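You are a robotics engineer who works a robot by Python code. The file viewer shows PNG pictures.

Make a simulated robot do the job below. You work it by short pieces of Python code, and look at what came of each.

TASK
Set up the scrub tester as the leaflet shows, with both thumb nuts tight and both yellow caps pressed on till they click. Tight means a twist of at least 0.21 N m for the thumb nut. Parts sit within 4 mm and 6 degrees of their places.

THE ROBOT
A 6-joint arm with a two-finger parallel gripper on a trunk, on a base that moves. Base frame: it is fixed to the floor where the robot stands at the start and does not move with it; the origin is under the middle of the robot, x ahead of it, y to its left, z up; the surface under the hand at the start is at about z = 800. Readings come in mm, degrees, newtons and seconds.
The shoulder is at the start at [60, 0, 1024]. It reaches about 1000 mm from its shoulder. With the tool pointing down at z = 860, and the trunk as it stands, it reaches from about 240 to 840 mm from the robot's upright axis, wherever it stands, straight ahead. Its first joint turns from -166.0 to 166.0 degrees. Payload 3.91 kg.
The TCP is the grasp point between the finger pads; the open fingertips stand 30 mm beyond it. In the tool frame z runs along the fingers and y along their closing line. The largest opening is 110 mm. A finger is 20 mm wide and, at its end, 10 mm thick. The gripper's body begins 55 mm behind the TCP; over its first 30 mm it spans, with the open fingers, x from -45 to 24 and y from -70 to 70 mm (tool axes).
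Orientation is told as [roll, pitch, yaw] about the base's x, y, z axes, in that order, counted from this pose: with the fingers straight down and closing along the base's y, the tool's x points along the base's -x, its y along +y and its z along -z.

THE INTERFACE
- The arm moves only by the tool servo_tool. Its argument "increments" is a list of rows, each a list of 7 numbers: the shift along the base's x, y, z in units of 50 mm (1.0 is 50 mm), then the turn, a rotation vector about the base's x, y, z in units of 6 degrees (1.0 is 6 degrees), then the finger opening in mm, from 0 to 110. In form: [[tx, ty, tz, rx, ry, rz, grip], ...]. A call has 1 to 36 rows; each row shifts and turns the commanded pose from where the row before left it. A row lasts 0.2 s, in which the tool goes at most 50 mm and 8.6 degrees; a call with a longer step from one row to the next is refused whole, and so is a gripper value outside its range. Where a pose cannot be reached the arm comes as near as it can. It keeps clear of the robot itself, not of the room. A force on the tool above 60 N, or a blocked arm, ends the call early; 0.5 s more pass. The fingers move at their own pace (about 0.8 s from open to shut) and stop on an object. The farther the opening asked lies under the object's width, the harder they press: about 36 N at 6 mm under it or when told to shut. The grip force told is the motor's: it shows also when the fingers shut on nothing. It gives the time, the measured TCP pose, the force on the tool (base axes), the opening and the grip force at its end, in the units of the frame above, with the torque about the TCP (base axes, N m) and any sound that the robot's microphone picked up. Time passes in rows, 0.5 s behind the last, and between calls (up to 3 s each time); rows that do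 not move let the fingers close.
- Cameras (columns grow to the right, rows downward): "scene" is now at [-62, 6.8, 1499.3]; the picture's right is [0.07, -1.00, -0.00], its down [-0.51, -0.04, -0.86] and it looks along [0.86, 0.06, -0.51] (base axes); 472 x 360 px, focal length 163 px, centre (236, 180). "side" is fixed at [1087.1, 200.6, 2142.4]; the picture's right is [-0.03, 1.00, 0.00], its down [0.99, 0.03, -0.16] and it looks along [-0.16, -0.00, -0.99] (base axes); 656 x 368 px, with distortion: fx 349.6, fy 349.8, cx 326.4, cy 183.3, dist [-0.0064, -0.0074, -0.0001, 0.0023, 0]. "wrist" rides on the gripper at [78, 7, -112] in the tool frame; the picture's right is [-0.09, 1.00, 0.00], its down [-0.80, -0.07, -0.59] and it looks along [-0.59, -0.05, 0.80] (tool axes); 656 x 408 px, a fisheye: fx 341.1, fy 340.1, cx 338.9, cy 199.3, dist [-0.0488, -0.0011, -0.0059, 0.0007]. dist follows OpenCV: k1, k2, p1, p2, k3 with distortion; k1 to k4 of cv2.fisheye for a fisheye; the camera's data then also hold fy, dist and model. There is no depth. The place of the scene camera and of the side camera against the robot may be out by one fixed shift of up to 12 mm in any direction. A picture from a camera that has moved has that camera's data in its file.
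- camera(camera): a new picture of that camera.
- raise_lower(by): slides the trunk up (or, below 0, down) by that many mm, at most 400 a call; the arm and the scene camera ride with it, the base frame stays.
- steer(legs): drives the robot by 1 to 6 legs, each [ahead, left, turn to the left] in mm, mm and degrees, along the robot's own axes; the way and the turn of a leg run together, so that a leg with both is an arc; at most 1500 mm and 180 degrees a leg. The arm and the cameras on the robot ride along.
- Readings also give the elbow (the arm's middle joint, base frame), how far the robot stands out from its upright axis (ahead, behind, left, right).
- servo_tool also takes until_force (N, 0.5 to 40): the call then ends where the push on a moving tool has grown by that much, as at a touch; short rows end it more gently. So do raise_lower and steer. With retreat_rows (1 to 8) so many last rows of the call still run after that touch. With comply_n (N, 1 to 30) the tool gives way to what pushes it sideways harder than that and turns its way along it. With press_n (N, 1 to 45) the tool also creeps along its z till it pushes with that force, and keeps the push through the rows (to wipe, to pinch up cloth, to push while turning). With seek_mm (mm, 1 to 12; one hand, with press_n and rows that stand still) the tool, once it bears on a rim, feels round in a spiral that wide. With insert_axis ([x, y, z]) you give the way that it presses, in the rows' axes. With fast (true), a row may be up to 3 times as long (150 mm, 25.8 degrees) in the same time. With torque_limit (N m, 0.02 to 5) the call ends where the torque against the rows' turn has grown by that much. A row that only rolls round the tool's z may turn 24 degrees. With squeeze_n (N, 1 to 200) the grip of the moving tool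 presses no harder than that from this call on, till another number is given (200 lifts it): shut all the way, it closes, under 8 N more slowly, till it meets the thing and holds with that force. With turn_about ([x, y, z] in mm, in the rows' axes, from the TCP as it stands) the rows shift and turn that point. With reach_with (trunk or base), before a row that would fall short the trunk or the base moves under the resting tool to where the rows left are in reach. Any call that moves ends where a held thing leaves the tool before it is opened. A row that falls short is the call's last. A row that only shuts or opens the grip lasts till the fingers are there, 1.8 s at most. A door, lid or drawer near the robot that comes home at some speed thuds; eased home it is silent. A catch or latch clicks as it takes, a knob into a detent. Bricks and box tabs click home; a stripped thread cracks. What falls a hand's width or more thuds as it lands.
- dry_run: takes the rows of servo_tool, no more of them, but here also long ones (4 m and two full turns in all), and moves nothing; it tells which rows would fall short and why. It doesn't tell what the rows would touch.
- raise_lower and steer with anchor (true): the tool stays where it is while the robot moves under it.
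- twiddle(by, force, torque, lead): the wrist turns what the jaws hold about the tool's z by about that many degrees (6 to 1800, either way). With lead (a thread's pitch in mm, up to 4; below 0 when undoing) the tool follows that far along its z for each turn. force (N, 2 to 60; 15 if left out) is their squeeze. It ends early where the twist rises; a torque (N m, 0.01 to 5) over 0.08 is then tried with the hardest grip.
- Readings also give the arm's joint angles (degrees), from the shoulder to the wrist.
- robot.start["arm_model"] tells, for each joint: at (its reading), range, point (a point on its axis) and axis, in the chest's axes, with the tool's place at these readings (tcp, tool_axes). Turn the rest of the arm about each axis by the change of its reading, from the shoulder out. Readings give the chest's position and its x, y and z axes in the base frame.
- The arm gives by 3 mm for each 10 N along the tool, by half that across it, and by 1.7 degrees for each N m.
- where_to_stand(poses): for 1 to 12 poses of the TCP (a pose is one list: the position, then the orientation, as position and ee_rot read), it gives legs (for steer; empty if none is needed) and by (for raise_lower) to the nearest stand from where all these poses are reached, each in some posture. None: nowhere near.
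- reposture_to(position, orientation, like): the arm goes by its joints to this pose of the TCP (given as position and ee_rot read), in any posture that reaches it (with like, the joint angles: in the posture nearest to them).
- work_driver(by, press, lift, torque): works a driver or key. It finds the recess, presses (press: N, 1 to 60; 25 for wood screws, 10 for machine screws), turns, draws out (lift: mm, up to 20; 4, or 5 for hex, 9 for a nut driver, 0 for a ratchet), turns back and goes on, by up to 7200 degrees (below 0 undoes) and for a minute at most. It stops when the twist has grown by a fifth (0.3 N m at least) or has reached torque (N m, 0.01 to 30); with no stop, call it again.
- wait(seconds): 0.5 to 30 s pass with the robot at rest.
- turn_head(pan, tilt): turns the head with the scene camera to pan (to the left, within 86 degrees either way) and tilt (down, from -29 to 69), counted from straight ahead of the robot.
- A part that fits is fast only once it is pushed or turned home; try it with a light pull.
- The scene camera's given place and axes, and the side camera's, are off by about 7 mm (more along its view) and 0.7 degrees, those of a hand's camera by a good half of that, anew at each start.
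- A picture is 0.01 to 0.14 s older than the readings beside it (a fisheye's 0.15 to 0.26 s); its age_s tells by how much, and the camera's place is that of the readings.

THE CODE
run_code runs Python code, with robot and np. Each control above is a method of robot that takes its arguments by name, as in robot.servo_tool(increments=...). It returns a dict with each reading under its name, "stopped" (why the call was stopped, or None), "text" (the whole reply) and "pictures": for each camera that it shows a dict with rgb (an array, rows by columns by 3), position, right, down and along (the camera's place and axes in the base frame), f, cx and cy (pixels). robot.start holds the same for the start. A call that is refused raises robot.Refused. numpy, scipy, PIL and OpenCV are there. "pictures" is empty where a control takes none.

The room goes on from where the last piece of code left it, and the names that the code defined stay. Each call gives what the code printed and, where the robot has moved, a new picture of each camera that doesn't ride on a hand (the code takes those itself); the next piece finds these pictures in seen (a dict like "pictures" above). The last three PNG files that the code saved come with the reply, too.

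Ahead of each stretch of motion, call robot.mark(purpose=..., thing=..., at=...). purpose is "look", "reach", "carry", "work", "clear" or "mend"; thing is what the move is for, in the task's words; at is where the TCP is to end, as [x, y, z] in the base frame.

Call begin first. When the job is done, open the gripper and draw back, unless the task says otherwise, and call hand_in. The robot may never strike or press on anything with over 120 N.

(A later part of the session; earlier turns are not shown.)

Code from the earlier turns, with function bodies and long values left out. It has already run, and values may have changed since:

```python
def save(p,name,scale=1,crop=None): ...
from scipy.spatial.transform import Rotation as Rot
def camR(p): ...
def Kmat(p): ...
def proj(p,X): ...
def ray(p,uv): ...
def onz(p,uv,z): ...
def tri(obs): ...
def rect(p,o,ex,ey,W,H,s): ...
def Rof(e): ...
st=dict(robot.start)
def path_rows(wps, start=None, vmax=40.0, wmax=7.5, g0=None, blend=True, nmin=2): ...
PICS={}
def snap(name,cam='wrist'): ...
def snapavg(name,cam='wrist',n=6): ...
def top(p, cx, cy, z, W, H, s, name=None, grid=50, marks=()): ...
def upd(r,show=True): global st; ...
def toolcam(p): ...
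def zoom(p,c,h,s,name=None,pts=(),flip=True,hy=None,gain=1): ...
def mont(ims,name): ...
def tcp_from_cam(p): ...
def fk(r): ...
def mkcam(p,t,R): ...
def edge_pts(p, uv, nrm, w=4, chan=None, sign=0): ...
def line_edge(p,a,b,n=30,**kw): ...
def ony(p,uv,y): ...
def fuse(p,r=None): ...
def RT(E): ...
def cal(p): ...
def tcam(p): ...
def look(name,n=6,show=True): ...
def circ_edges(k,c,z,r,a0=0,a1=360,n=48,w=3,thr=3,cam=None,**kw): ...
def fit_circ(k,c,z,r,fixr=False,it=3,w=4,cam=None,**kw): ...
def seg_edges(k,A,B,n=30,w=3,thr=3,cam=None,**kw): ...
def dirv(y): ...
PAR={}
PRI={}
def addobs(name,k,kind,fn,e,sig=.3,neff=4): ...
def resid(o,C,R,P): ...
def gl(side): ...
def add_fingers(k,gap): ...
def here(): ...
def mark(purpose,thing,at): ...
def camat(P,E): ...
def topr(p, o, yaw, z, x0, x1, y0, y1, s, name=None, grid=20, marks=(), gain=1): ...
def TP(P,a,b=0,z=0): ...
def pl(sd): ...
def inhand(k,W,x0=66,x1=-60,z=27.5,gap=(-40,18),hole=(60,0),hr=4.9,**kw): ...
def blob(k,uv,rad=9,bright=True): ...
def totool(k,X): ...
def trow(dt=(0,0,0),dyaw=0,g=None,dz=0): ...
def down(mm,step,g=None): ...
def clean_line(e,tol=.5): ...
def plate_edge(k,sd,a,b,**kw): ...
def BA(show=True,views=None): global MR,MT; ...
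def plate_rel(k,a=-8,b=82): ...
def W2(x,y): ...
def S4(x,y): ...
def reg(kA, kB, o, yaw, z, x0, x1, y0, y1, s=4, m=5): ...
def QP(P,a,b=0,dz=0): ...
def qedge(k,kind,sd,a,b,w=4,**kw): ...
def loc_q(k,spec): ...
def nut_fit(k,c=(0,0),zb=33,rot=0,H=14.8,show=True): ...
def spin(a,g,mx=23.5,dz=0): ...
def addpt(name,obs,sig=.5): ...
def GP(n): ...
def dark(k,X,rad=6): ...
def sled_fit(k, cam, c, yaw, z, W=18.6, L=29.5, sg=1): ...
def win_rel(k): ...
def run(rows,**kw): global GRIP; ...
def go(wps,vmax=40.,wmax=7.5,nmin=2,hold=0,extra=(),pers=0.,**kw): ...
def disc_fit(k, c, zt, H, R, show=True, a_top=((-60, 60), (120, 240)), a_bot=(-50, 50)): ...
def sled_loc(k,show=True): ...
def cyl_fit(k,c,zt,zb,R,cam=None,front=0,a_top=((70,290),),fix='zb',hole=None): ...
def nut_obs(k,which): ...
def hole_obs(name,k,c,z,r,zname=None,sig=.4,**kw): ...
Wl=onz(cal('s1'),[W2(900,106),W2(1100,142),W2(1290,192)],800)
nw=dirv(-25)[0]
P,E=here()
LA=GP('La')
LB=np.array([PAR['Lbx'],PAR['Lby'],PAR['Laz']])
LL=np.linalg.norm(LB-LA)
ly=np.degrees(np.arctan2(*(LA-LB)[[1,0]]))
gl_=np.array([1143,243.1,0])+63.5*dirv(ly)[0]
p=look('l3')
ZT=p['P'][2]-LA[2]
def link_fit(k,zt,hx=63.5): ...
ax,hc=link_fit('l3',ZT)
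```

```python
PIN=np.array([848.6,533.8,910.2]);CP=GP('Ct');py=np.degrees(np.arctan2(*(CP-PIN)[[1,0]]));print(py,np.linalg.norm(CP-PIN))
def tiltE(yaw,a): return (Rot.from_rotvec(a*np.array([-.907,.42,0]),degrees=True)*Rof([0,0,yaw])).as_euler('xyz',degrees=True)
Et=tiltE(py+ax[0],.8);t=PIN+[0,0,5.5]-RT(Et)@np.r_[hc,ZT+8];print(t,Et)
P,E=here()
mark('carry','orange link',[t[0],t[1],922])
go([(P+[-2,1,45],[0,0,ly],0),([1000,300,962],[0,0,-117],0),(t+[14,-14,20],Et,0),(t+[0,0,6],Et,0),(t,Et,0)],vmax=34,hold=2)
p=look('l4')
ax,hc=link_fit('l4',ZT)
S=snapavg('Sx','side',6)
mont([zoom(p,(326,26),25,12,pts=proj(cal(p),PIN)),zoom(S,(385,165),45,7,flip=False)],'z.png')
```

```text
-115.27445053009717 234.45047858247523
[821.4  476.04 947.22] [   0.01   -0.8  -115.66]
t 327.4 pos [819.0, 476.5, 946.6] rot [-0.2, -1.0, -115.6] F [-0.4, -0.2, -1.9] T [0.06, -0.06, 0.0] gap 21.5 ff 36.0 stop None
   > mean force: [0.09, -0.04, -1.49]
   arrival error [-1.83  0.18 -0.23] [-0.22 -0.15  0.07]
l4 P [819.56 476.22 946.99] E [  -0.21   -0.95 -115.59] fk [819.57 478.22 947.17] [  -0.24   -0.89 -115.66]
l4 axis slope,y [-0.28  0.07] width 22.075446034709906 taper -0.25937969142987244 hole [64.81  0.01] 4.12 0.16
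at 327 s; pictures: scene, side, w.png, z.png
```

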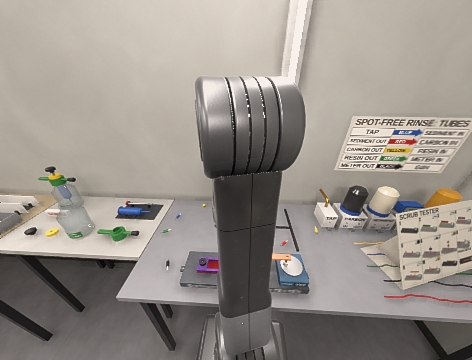

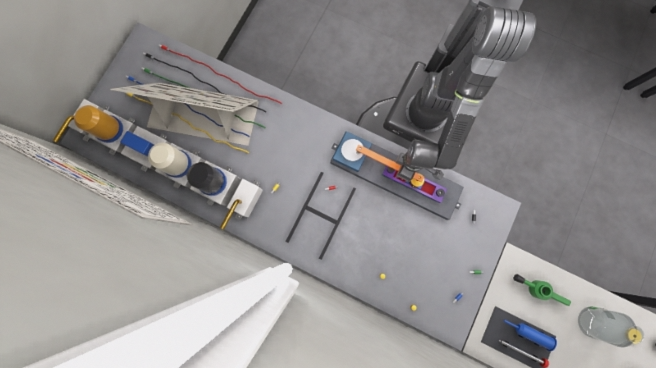

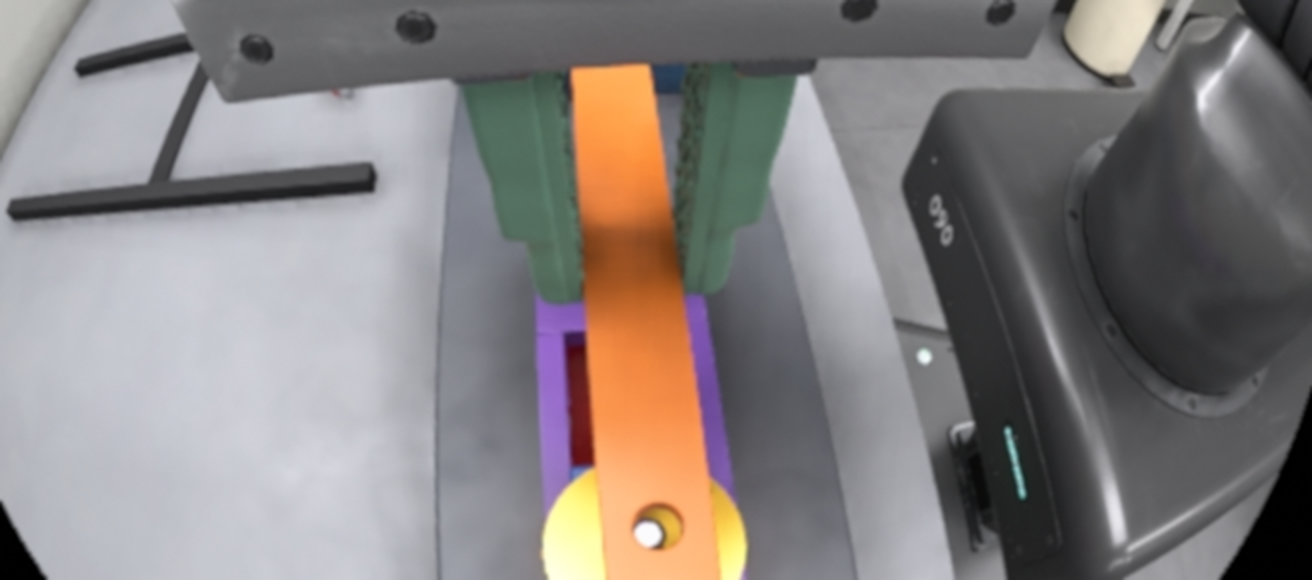

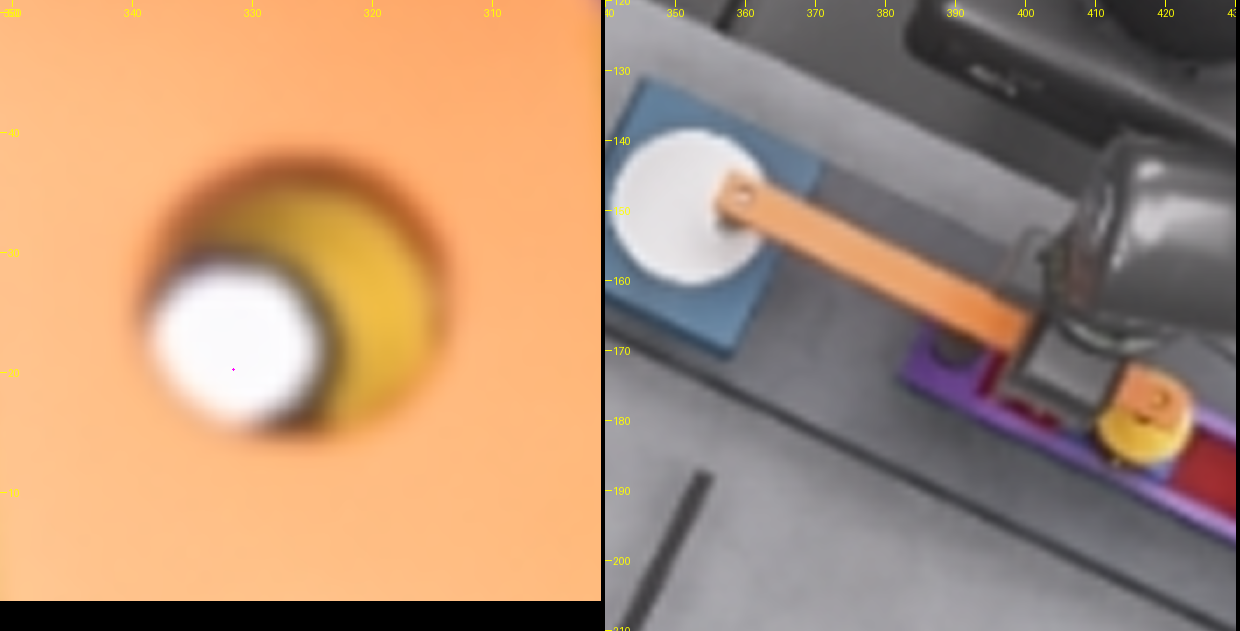

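```python
PAR.update(Px=PIN[0],Py=PIN[1],Pz=910.2);PRI['Pz']=(910.2,.5)
def link_state(k,uv):
    if uv is not None: addobs('P',k,'pt',lambda P:(P['Px'],P['Py'],P['Pz']),uv,sig=.4)
    for sd in (1,-1): plate_edge(k,sd,-35,100)
    BA(['P','C'])
    pn=totool(k,GP('P'));cp=totool(k,GP('Ct'))
    near=pn[:2]-HN;far=cp[:2]-HF
    print('near pin - hole',near,'gap',pn[2]-ZT-8,'| far pin - hole',far,'gap',cp[2]-ZT-8-.9);return near,far
for k,uv in [('v6',(342.6,198.3))]:
    uv=blob(k,uv,9);print(uv);addobs('P',k,'pt',lambda P:(P['Px'],P['Py'],P['Pz']),uv,sig=.8)
c,r_,e,m=fit_circ('l4',(64.3,-.3),ZT,4.8,cam=tcam('l4'),chan=[1,0,0],sign=1,a0=100,a1=330,thr=1);print(c,r_,m)
q=tcam('l4');o=[]
for sd in (1,-1):
    e=np.r_[seg_edges('l4',[42,sd*11,ZT],[16,sd*11,ZT],30,cam=q,w=3,chan=[1,0,0]),seg_edges('l4',[-42,sd*11,ZT],[-62,sd*11,ZT],20,cam=q,w=3,chan=[1,0,0])]
    X=onz(q,e,ZT);o.append(np.polyfit(X[:,0],X[:,1],1)*[57.3,1])
print(o,np.mean(o,0))
HN=np.array([64.3,-.2]);HF=np.array([64.3-235,.07+170.7*np.radians(.27)])
near,far=link_state('l4',(331.5,22.3))
```

```text
[342.89 197.  ]
[64.27 -0.46] 4.930018781322972 0.032718331461758066
[array([-0.44, 11.14]), array([ -0.24, -11.04])] [-0.34  0.05]
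mount [ 2.61 -0.64  1.59  0.15 -0.55 -0.21] sd [0.21 0.13 0.34 0.03 0.06 0.04]
Ctx=748.39(0.26)  Cty=321.81(0.39)  Ctz=910.18(0.44)  Cbz=871.18(0.84)  Px=848.53(0.31)  Py=533.34(0.42)  Pz=910.48(0.46)
rms {('pl-1_-8', 'g5'): 0.68, ('qend1_-26', 'n13'): 0.69, ('qside1_-210', 'n14'): 1.0, ('qside-1_-210', 'n14'): 0.62, ('qin1_-170', 'n14'): 0.8, ('Ct', 'm4'): 0.69, ('Bt', 'n15'): 0.64, ('qside-1_-165', 'b3'): 0.66, ('qin1_-165', 'b4'): 1.02} med 0.19 pose corr max [1.06 0.83 2.65 0.08 0.06 0.3 ]
near pin - hole [0.01 1.6 ] gap 4.738292041906952 | far pin - hole [1.02 1.6 ] gap 7.997459538958614
at 327 s; pictures: none, as the robot has not moved
```

```python
HN=np.array([64.27,-.4]);HF=np.array([64.27-234.8,1.05])
run([trow((.2,.8,0),dz=-1.6),trow((.1,.7,0),dz=-1.6),[0]*7])
p=look('l5')
uv=blob('l5',(327,24),10);print(uv)
near,far=link_state('l5',uv)
S=snapavg('Sx','side',6)
mont([zoom(p,(326,26),25,12,pts=uv),zoom(S,(359,148),12,24,flip=False)],'z.png')
```

```text
t 328.3 pos [822.4, 475.7, 943.0] rot [-0.2, -1.0, -115.6] F [-0.1, -0.3, -0.9] T [0.04, -0.03, 0.01] gap 21.5 ff 36.3 stop None
   arrival error [-0.58  0.36 -0.66] [-0.17 -0.06  0.02]
l5 P [821.93 476.06 943.3 ] E [  -0.2    -0.89 -115.62] fk [822.5  477.29 944.1 ] [  -0.15   -0.86 -115.65]
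[326.46  24.31]
mount [ 2.6  -0.64  1.57  0.15 -0.55 -0.21] sd [0.21 0.13 0.34 0.03 0.06 0.04]
Ctx=748.40(0.25)  Cty=321.81(0.39)  Ctz=910.19(0.44)  Cbz=871.18(0.84)  Px=848.62(0.24)  Py=533.44(0.33)  Pz=910.44(0.45)
rms {('pl-1_-8', 'g5'): 0.68, ('qend1_-26', 'n13'): 0.69, ('qside1_-210', 'n14'): 1.0, ('qside-1_-210', 'n14'): 0.62, ('qin1_-170', 'n14'): 0.8, ('Ct', 'm4'): 0.69, ('Bt', 'n15'): 0.64, ('qside-1_-165', 'b3'): 0.66, ('qin1_-165', 'b4'): 1.02} med 0.19 pose corr max [1.06 0.83 2.64 0.08 0.06 0.3 ]
near pin - hole [-0.32 -0.26] gap 1.3475841216248412 | far pin - hole [ 0.35 -0.58] gap 4.3198252078428805
at 328 s; pictures: scene, side, w.png, z.png
```

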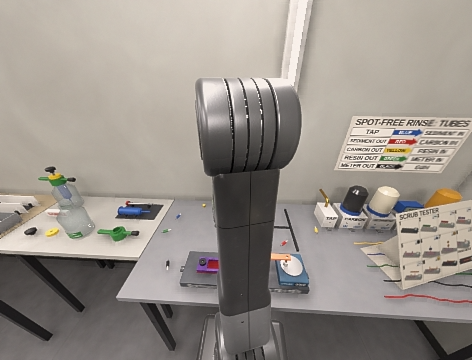

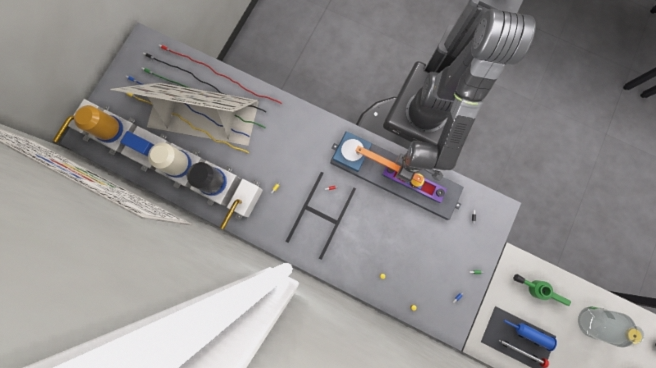

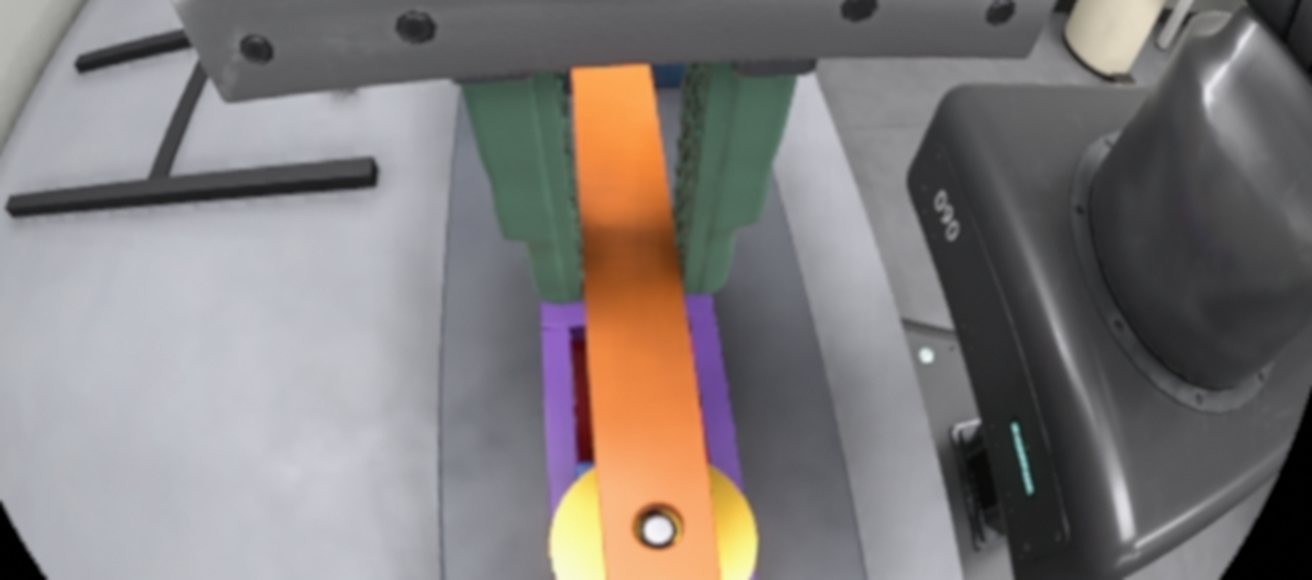

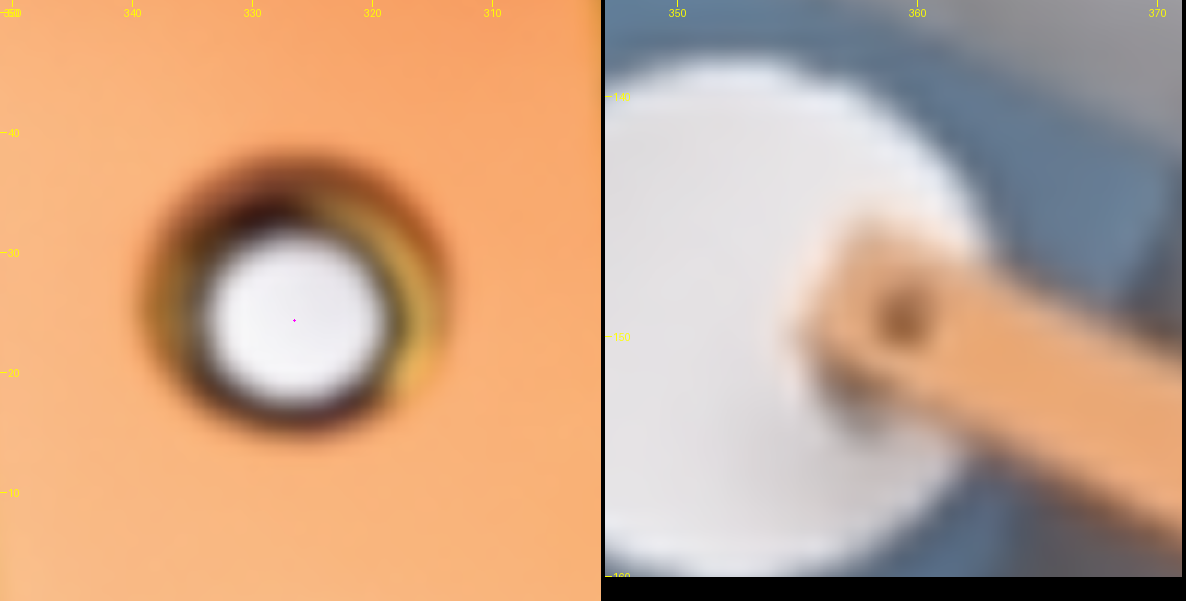

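```python
run([trow((0,-.3,0),dz=-1.2)]+down(8.4,1.2)+[[0]*7]*3,until_force=4)
p=look('l6')
uv=blob('l6',(327,26),10);print(uv)
near,far=link_state('l6',uv)
S=snapavg('Sx','side',6)
mont([zoom(p,(326,26),25,12,pts=uv),zoom(S,(359,148),12,24,flip=False)],'z.png')
```

```text
t 330.9 pos [823.3, 476.5, 933.7] rot [-0.3, -1.0, -115.6] F [-0.3, 0.0, -1.6] T [0.06, 0.02, 0.01] gap 21.5 ff 35.9 stop None
   > mean force: [-0.85, 0.33, -1.11]
   arrival error [ 0.37  0.7  -0.79] [-0.21 -0.11  0.03]
l6 P [822.5  476.61 933.44] E [  -0.27   -0.95 -115.61] fk [822.45 477.16 934.17] [  -0.23   -0.91 -115.55]
[324.17  28.99]
mount [ 2.6  -0.64  1.56  0.15 -0.55 -0.21] sd [0.21 0.13 0.33 0.03 0.06 0.04]
Ctx=748.38(0.25)  Cty=321.83(0.39)  Ctz=910.20(0.44)  Cbz=871.18(0.84)  Px=848.69(0.21)  Py=533.55(0.28)  Pz=910.40(0.45)
rms {('pl-1_-8', 'g5'): 0.68, ('qend1_-26', 'n13'): 0.69, ('qside1_-210', 'n14'): 1.0, ('qside-1_-210', 'n14'): 0.62, ('qin1_-170', 'n14'): 0.8, ('Ct', 'm4'): 0.69, ('Bt', 'n15'): 0.64, ('qside-1_-165', 'b3'): 0.66, ('qin1_-165', 'b4'): 1.02} med 0.19 pose corr max [1.07 0.84 2.65 0.08 0.06 0.3 ]
near pin - hole [-0.96 -0.83] gap -8.604857777726988 | far pin - hole [-0.4  -1.24] gap -5.416403578223912
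at 331 s; pictures: scene, side, w.png, z.png
```

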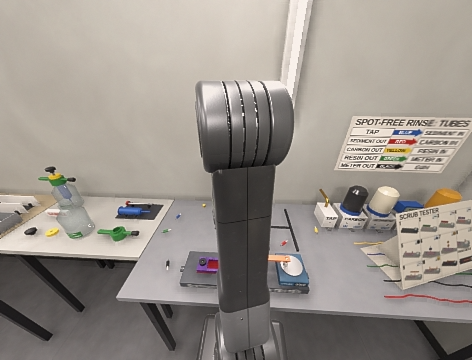

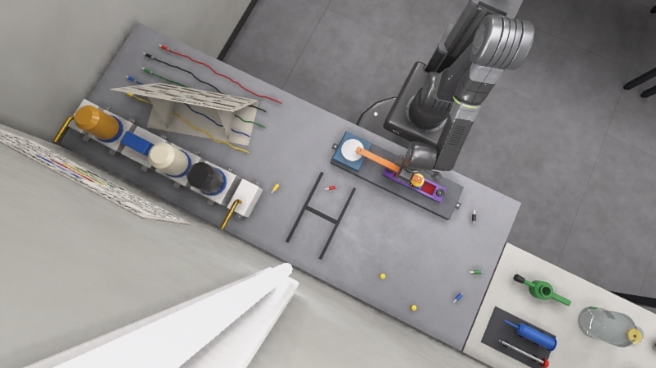

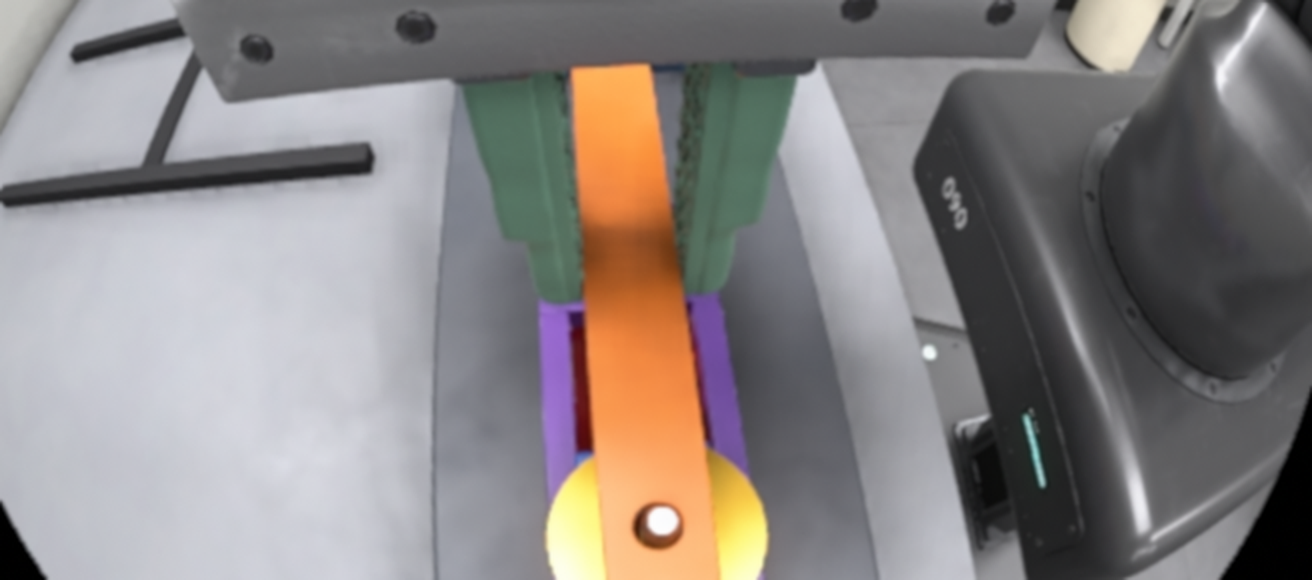

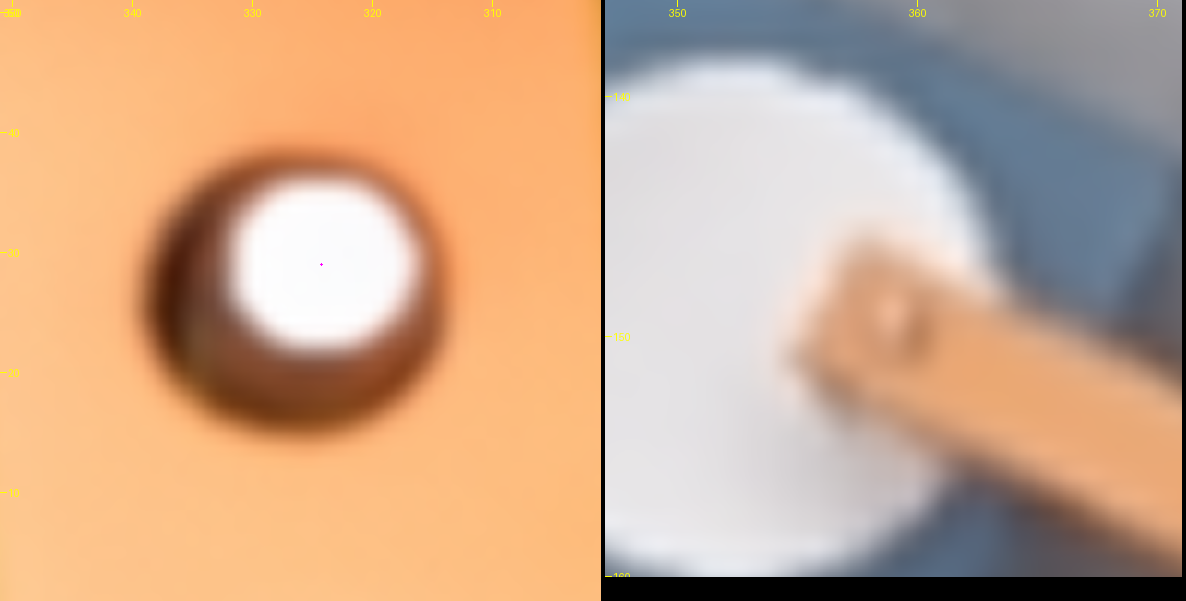

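```python
rv=-0.75*np.array([-.907,.42,0])/3/6
rows=[[*trow((-.2,-.3,0),dz=-2.4)[:3],*rv,0]]*3
run(rows+down(9,1.2),until_force=6)
p=look('l7');print(p['P'][2]-ZT-8)
S=snapavg('Sx','side',6)
mont([zoom(p,(326,30),25,12),zoom(S,(359,148),12,24,flip=False)],'z.png')
# caps from earlier views
ims=[]
for k,X in [('s1',[1201,420,810]),('f1',[1201,420,810]),('w3',[1201,420,810]),('r1',[1308,533,810]),('s1',[1308,533,810])]: ims.append(zoom(PICS[k],proj(cal(k),X),26,6))
mont(ims,'z2.png')
```

```text
t 333.4 pos [822.5, 475.2, 921.6] rot [0.2, -0.2, -115.6] F [0.1, 0.3, -1.5] T [0.08, -0.02, 0.01] gap 21.5 ff 36.1 stop stopped in row 10: the force on the tool changed by as much as was asked; the commanded pose now lies on the row's line, as far along as the tool got
   > stopped in row 10: the force on the tool changed by as much as was asked; the commanded pose now lies on the row's line, as far along as the tool got
l7 P [821.15 475.83 922.57] E [   0.2    -0.23 -115.62] fk [820.47 476.46 923.38] [   0.19   -0.25 -115.56]
891.9505996975248
at 333 s; pictures: scene, side, w.png, z.png, z2.png
```

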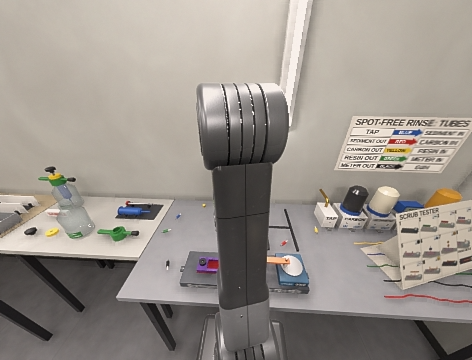

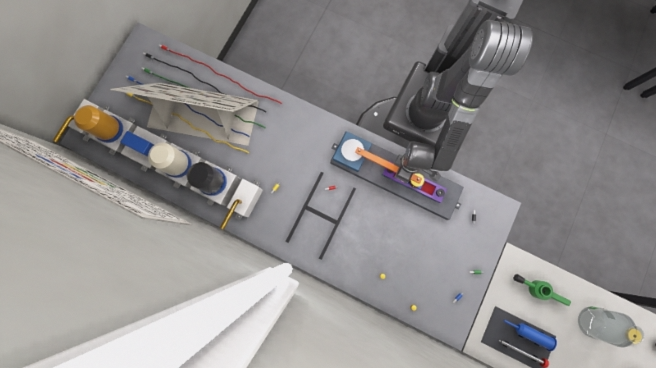

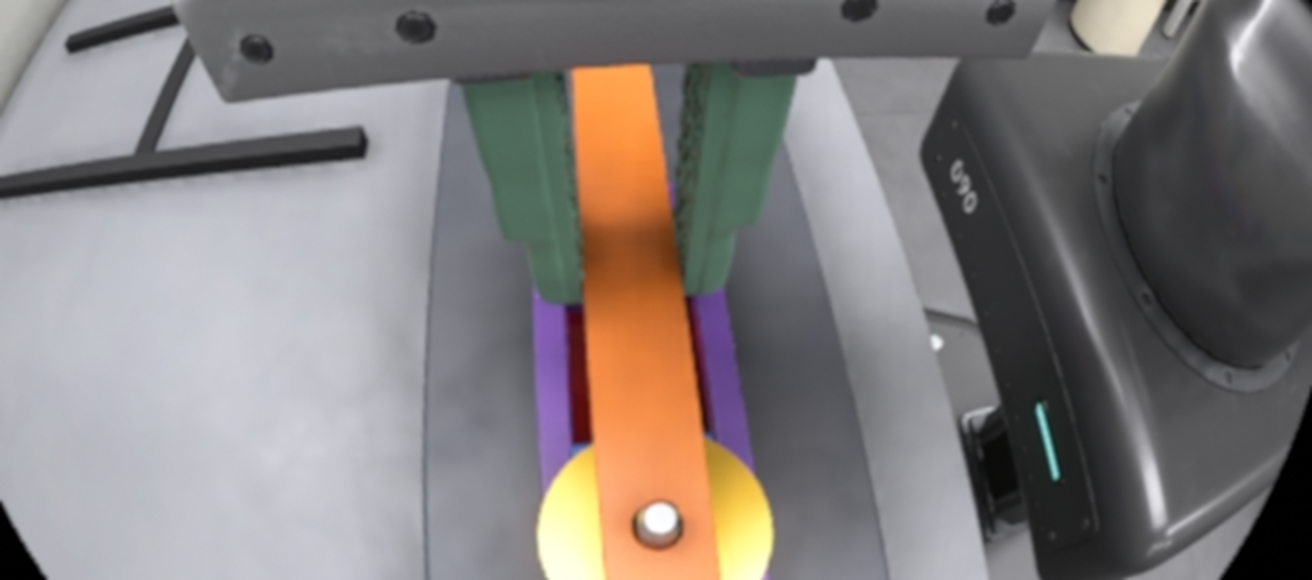

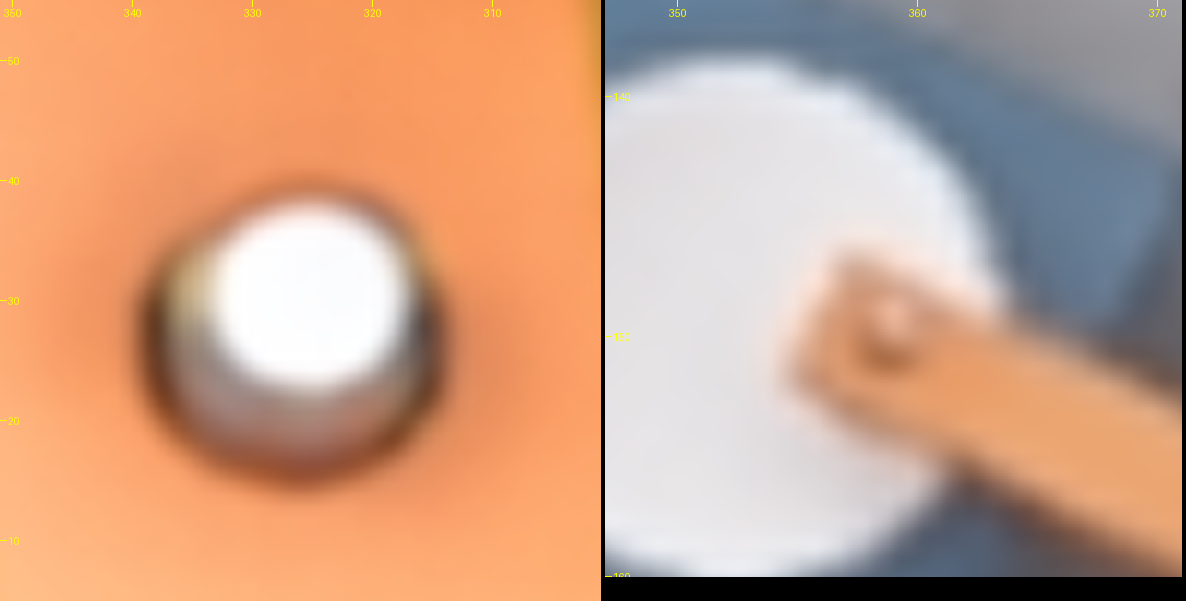

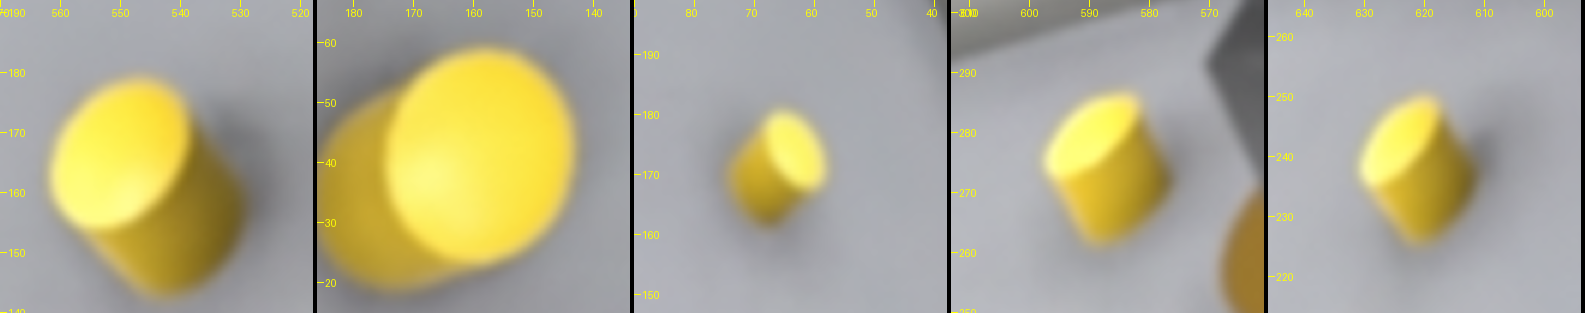

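```python
addpt('K1',[('s1',(550,166.5)),('f1',(158.7,41.2)),('w3',(63.2,174.2))])
addpt('K2',[('r1',(589.5,279.3)),('s1',(624,242.6)),('n15',W2(1237,56)),('w3',W2(1130,58))],sig=.8)
hole_obs('K1','s1',GP('K1'),PAR['K1z'],9);hole_obs('K1','f1',GP('K1'),PAR['K1z'],9);hole_obs('K1','s2',GP('K1'),PAR['K1z'],9);hole_obs('K1','f3',GP('K1'),PAR['K1z'],9)
BA(['K'])
P,E=here()
mark('clear','orange link',P+[0,0,40])
run([[0,0,-.016,0,0,0,30],[0,0,0,0,0,0,32]])
g=GP('K1')
mark('reach','yellow cap',[g[0],g[1],834])
go([(P+[2,0,36],[0,0,-114],32),(P+[60,-9,40],[0,0,-103],32),([g[0]-35,g[1]+5,900],[0,0,-64],30),([g[0],g[1],878],[0,0,-60],30),([g[0],g[1],856],[0,0,-60],30)],hold=1)
p=look('k1')
xs=cyl_fit('k1',g,g[2],799.7,9,front=120,a_top=((0,359),),fix='zt')
zoom(p,(340,150),45,9,'z.png',pts=proj(cal(p),g))
```

```text
K1 [1197.6   420.69  815.96] [array([-0.9, -0.4]), array([ 0.9, -0.3]), array([-0.3,  0.7])]
K2 [1304.46  532.87  815.31] [array([-0.5, -0.6]), array([-1. , -1.6]), array([-0.6,  0.9]), array([0.1, 0.9])]
K1 s1 [1198.15  421.81] 9.13 0.08
K1 f1 [1198.11  420.41] 8.97 0.01
K1 s2 [1197.73  420.29] 9.05 0.07
K1 f3 [1197.71  420.71] 8.92 0.01
mount [ 2.62 -0.61  1.61  0.16 -0.56 -0.21] sd [0.21 0.13 0.33 0.03 0.06 0.04]
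K1x=1197.76(0.50)  K1y=420.71(0.29)  K1z=815.96(0.71)  K2x=1305.39(1.75)  K2y=533.16(0.90)  K2z=815.21(1.11)
rms {('pl-1_-8', 'g5'): 0.68, ('qend1_-26', 'n13'): 0.69, ('qside1_-210', 'n14'): 1.0, ('qside-1_-210', 'n14'): 0.63, ('qin1_-170', 'n14'): 0.81, ('Ct', 'm4'): 0.69, ('qside-1_-165', 'b3'): 0.67, ('qin1_-165', 'b4'): 1.02, ('K2', 'n15'): 0.63} med 0.19 pose corr max [1.07 0.89 2.66 0.08 0.06 0.3 ]
t 334.3 pos [821.1, 476.3, 922.2] rot [0.2, -0.2, -115.6] F [-0.9, -0.6, -0.5] T [0.0, -0.02, 0.0] gap 30.0 ff 0.0 stop None
   arrival error [-0.81  0.7   0.86] [-0.01 -0.    0.  ]
t 338.1 pos [1198.8, 420.5, 856.5] rot [-0.3, 0.2, -60.0] F [1.0, 0.8, 0.6] T [0.0, -0.01, 0.01] gap 30.0 ff 0.1 stop None
   arrival error [ 1.87 -0.39  0.4 ] [-0.26  0.14 -0.01]
k1 P [1199.63  420.33  856.4 ] E [ -0.26   0.14 -60.01] fk [1198.95  420.83  858.04] [ -0.38   0.13 -60.03]
k1 x,y,zt,zb,R [1198.98  420.35  815.96  801.48    9.06] 0.05233609975361908
at 338 s; pictures: scene, side, w.png, z.png
```

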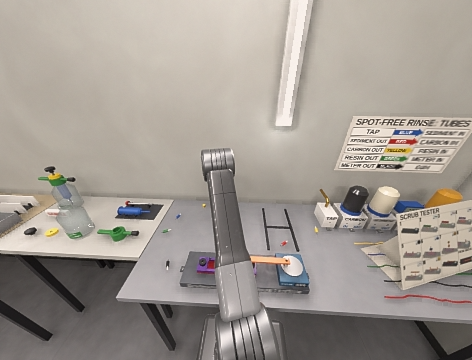

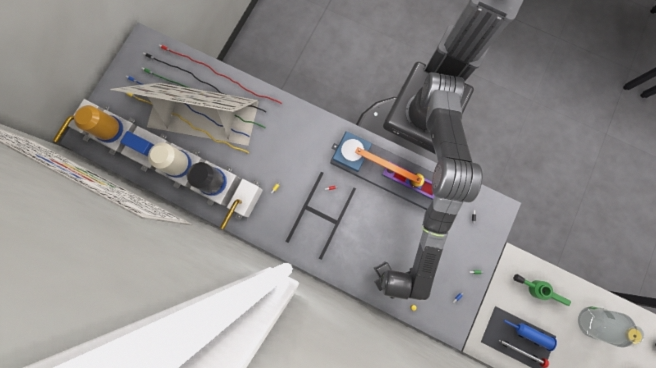

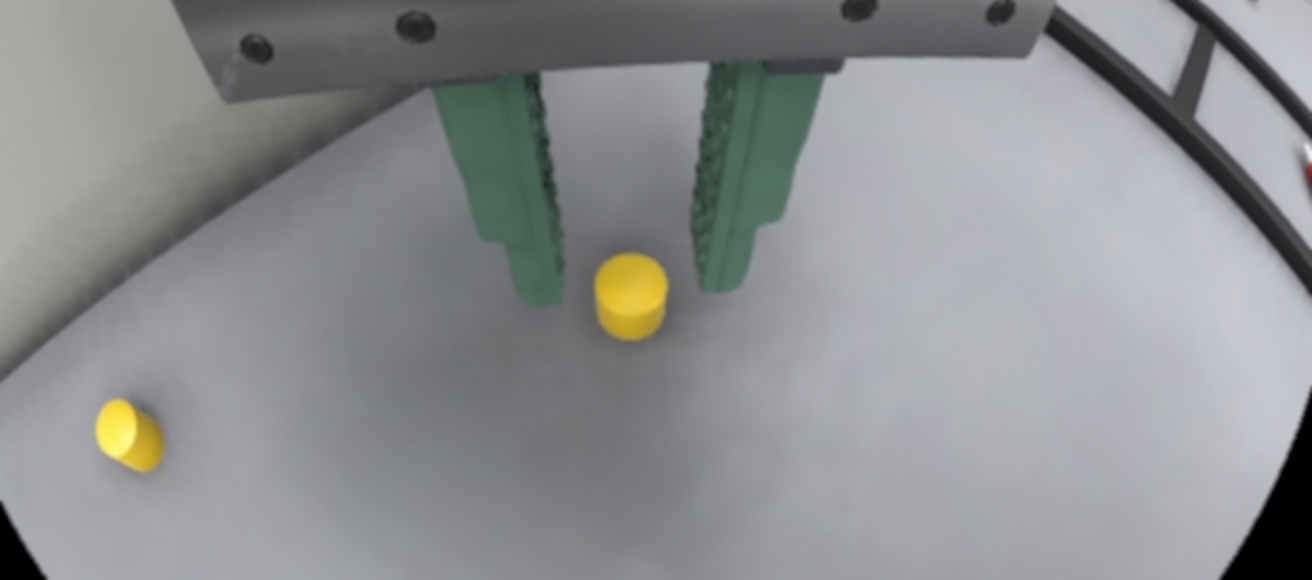

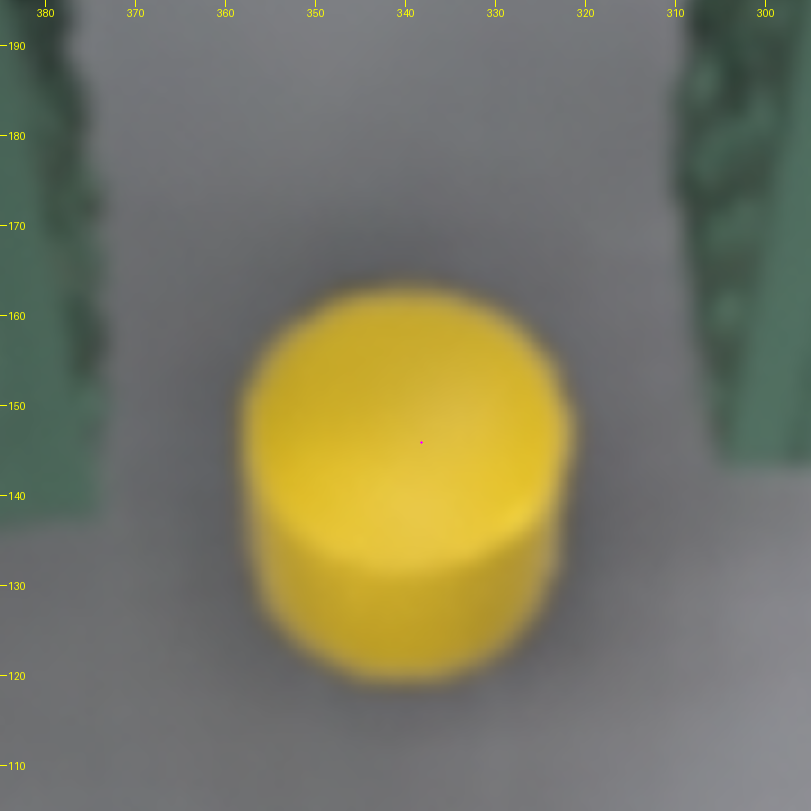

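```python
hole_obs('K2','k1',GP('K2'),815,9)
go([([1198.8,420.2,833.5],[0,0,-60],27)],vmax=10,pers=.3)
run([[0,0,0,0,0,0,0]],squeeze_n=45)
p=look('k2',show=False);ZB=p['P'][2]-799.7;print(ZB)
assert 14<st['finger_gap']<20
def cap_fit(k,c=(0,0),zb=None,fix='zb'):
    zb=zb or ZB
    return cyl_fit(k,c,zb-15,zb,9,cam=tcam(k),front=0,a_top=((-60,60),(120,240)),fix=fix)
cap_fit('k2');cap_fit('k2',fix='R')
CP=GP('Ct')
P,E=here();t=CP+13*dirv(-25)[0]+[0,0,ZB+9]
mark('carry','yellow cap',[CP[0],CP[1],905+ZB])
go([(P+[-2,0,48],[0,0,-58],0),([980,370,958],[0,0,-40],0),(t+[25,4,6],[0,0,-25],0),(t,[0,0,-25],0)],vmax=36,hold=2)
p=look('k3')
xc=cap_fit('k3');cap_fit('k3',fix='R')
zoom(p,(340,135),60,7,'z.png',pts=proj(cal(p),[CP]))
```

```text
K2 k1 [1308.23  533.41] 9.1 0.07
t 339.2 pos [1198.5, 422.3, 832.9] rot [-0.5, 0.3, -60.1] F [0.2, 0.1, 0.1] T [-0.04, -0.01, -0.02] gap 27.2 ff 0.0 stop None
   arrival error [ 0.76  1.73 -0.19] [-0.53  0.29 -0.08]
t 340.2 pos [1198.1, 422.4, 833.3] rot [-0.2, 0.0, -60.0] F [0.6, 0.3, 0.6] T [-0.02, -0.03, -0.01] gap 16.4 ff 35.7 stop None
   > mean force: [0.12, 0.12, -0.01]
k2 P [1198.58  421.68  833.52] E [ -0.22  -0.08 -60.05] fk [1198.02  421.78  834.84] [ -0.2   -0.12 -60.08]
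33.82395824860623
k2 x,y,zt,zb,R [-0.72  0.04 18.85 33.82  9.04] 0.05106730188158348
k2 x,y,zt,zb,R [-0.37  0.06 18.29 33.2   9.  ] 0.053072376294449164
t 344.5 pos [760.4, 314.2, 952.4] rot [-0.2, 0.1, -25.2] F [-0.5, -0.1, 0.8] T [0.01, -0.05, 0.0] gap 16.4 ff 35.5 stop None
   > mean force: [-0.16, -0.15, 0.04]
   arrival error [ 0.35 -2.18 -0.94] [-0.17  0.06 -0.11]
k3 P [760.53 314.15 952.09] E [ -0.17   0.06 -25.11] fk [759.11 315.56 952.38] [ -0.22   0.05 -25.07]
k3 x,y,zt,zb,R [-1.36  0.04 19.85 33.82  8.98] 0.05469301511298941
k3 x,y,zt,zb,R [-1.49  0.03 20.06 34.04  9.  ] 0.055898702458595295
at 345 s; pictures: scene, side, w.png, z.png
```

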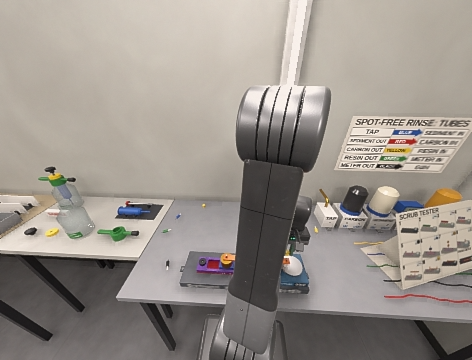

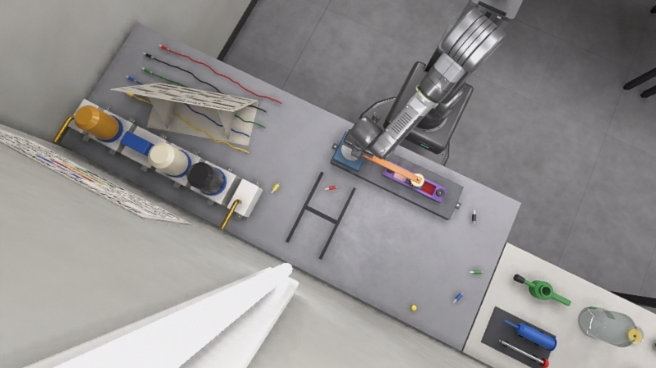

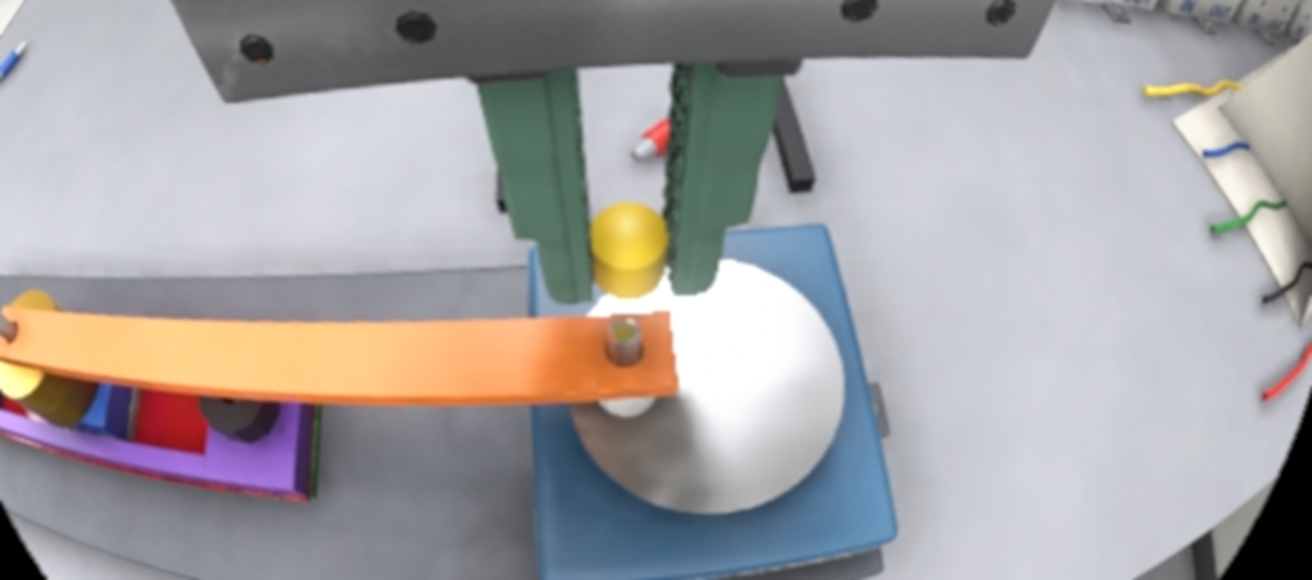

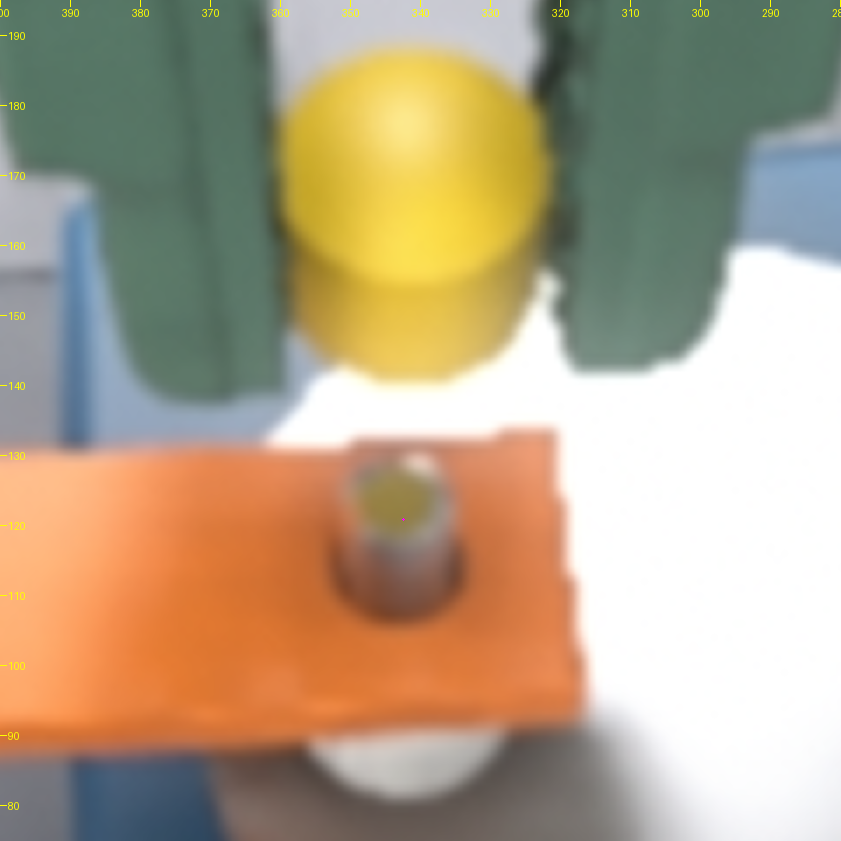

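```python
CPm=onz(cal('k3'),(343.5,123.6),910.2);print(CPm,CP)
cc=np.array([-.7,.05]);t=(CPm+CP)/2-RT([0,0,-25])@np.r_[cc,0]+[0,0,ZB+3.5]
go([(t+[0,0,2],[0,0,-25],0),(t,[0,0,-25],0)],vmax=7,hold=2,pers=.5)
p=look('k4')
def cap_off(k,k0,Pm,zl=899.2):
    o=[]
    for kk in (k0,k):
        c,r_,e,m=fit_circ(kk,Pm,zl,4.9,fixr=True,a0=155-65,a1=155+65,n=24,chan=[1,0,-.3],sign=1,thr=1);o.append(c)
    sh=np.r_[o[0]-o[1],0];pin=totool(k,Pm-sh);print(k,'hole shift',sh,round(m,2),'pin in tool',pin,'offset',pin[:2]-cc,'gap',pin[2]-ZB)
    zoom(PICS[k],(340,150),45,9,'z.png',pts=np.r_[e,[proj(cal(k),Pm-sh)]]);return pin[:2]-cc
off=cap_off('k4','k3',CPm);print(reg('k3','k4',CPm,-25,899.2,-20,-3,-16,12))
```

```text
[750.01 321.55 910.2 ] [748.4  321.83 910.2 ]
t 345.8 pos [749.3, 323.2, 947.5] rot [-0.2, 0.1, -25.2] F [0.1, -0.7, -0.3] T [-0.02, -0.01, -0.02] gap 16.4 ff 35.9 stop None
   > mean force: [-0.13, -0.44, -0.08]
   arrival error [0.72 0.   0.23] [-0.29  0.1  -0.19]
k4 P [749.13 322.81 948.13] E [ -0.22   0.08 -25.15] fk [747.33 323.04 948.46] [ -0.21   0.05 -25.17]
k4 hole shift [ 0.11 -0.44  0.  ] 0.05 pin in tool [-1.1  -0.27 37.93] offset [-0.4  -0.32] gap 4.104250059499549
(array([ 0.71, -1.43,  0.  ]), np.float32(0.6060275))
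at 346 s; pictures: scene, side, w.png, z.png
```

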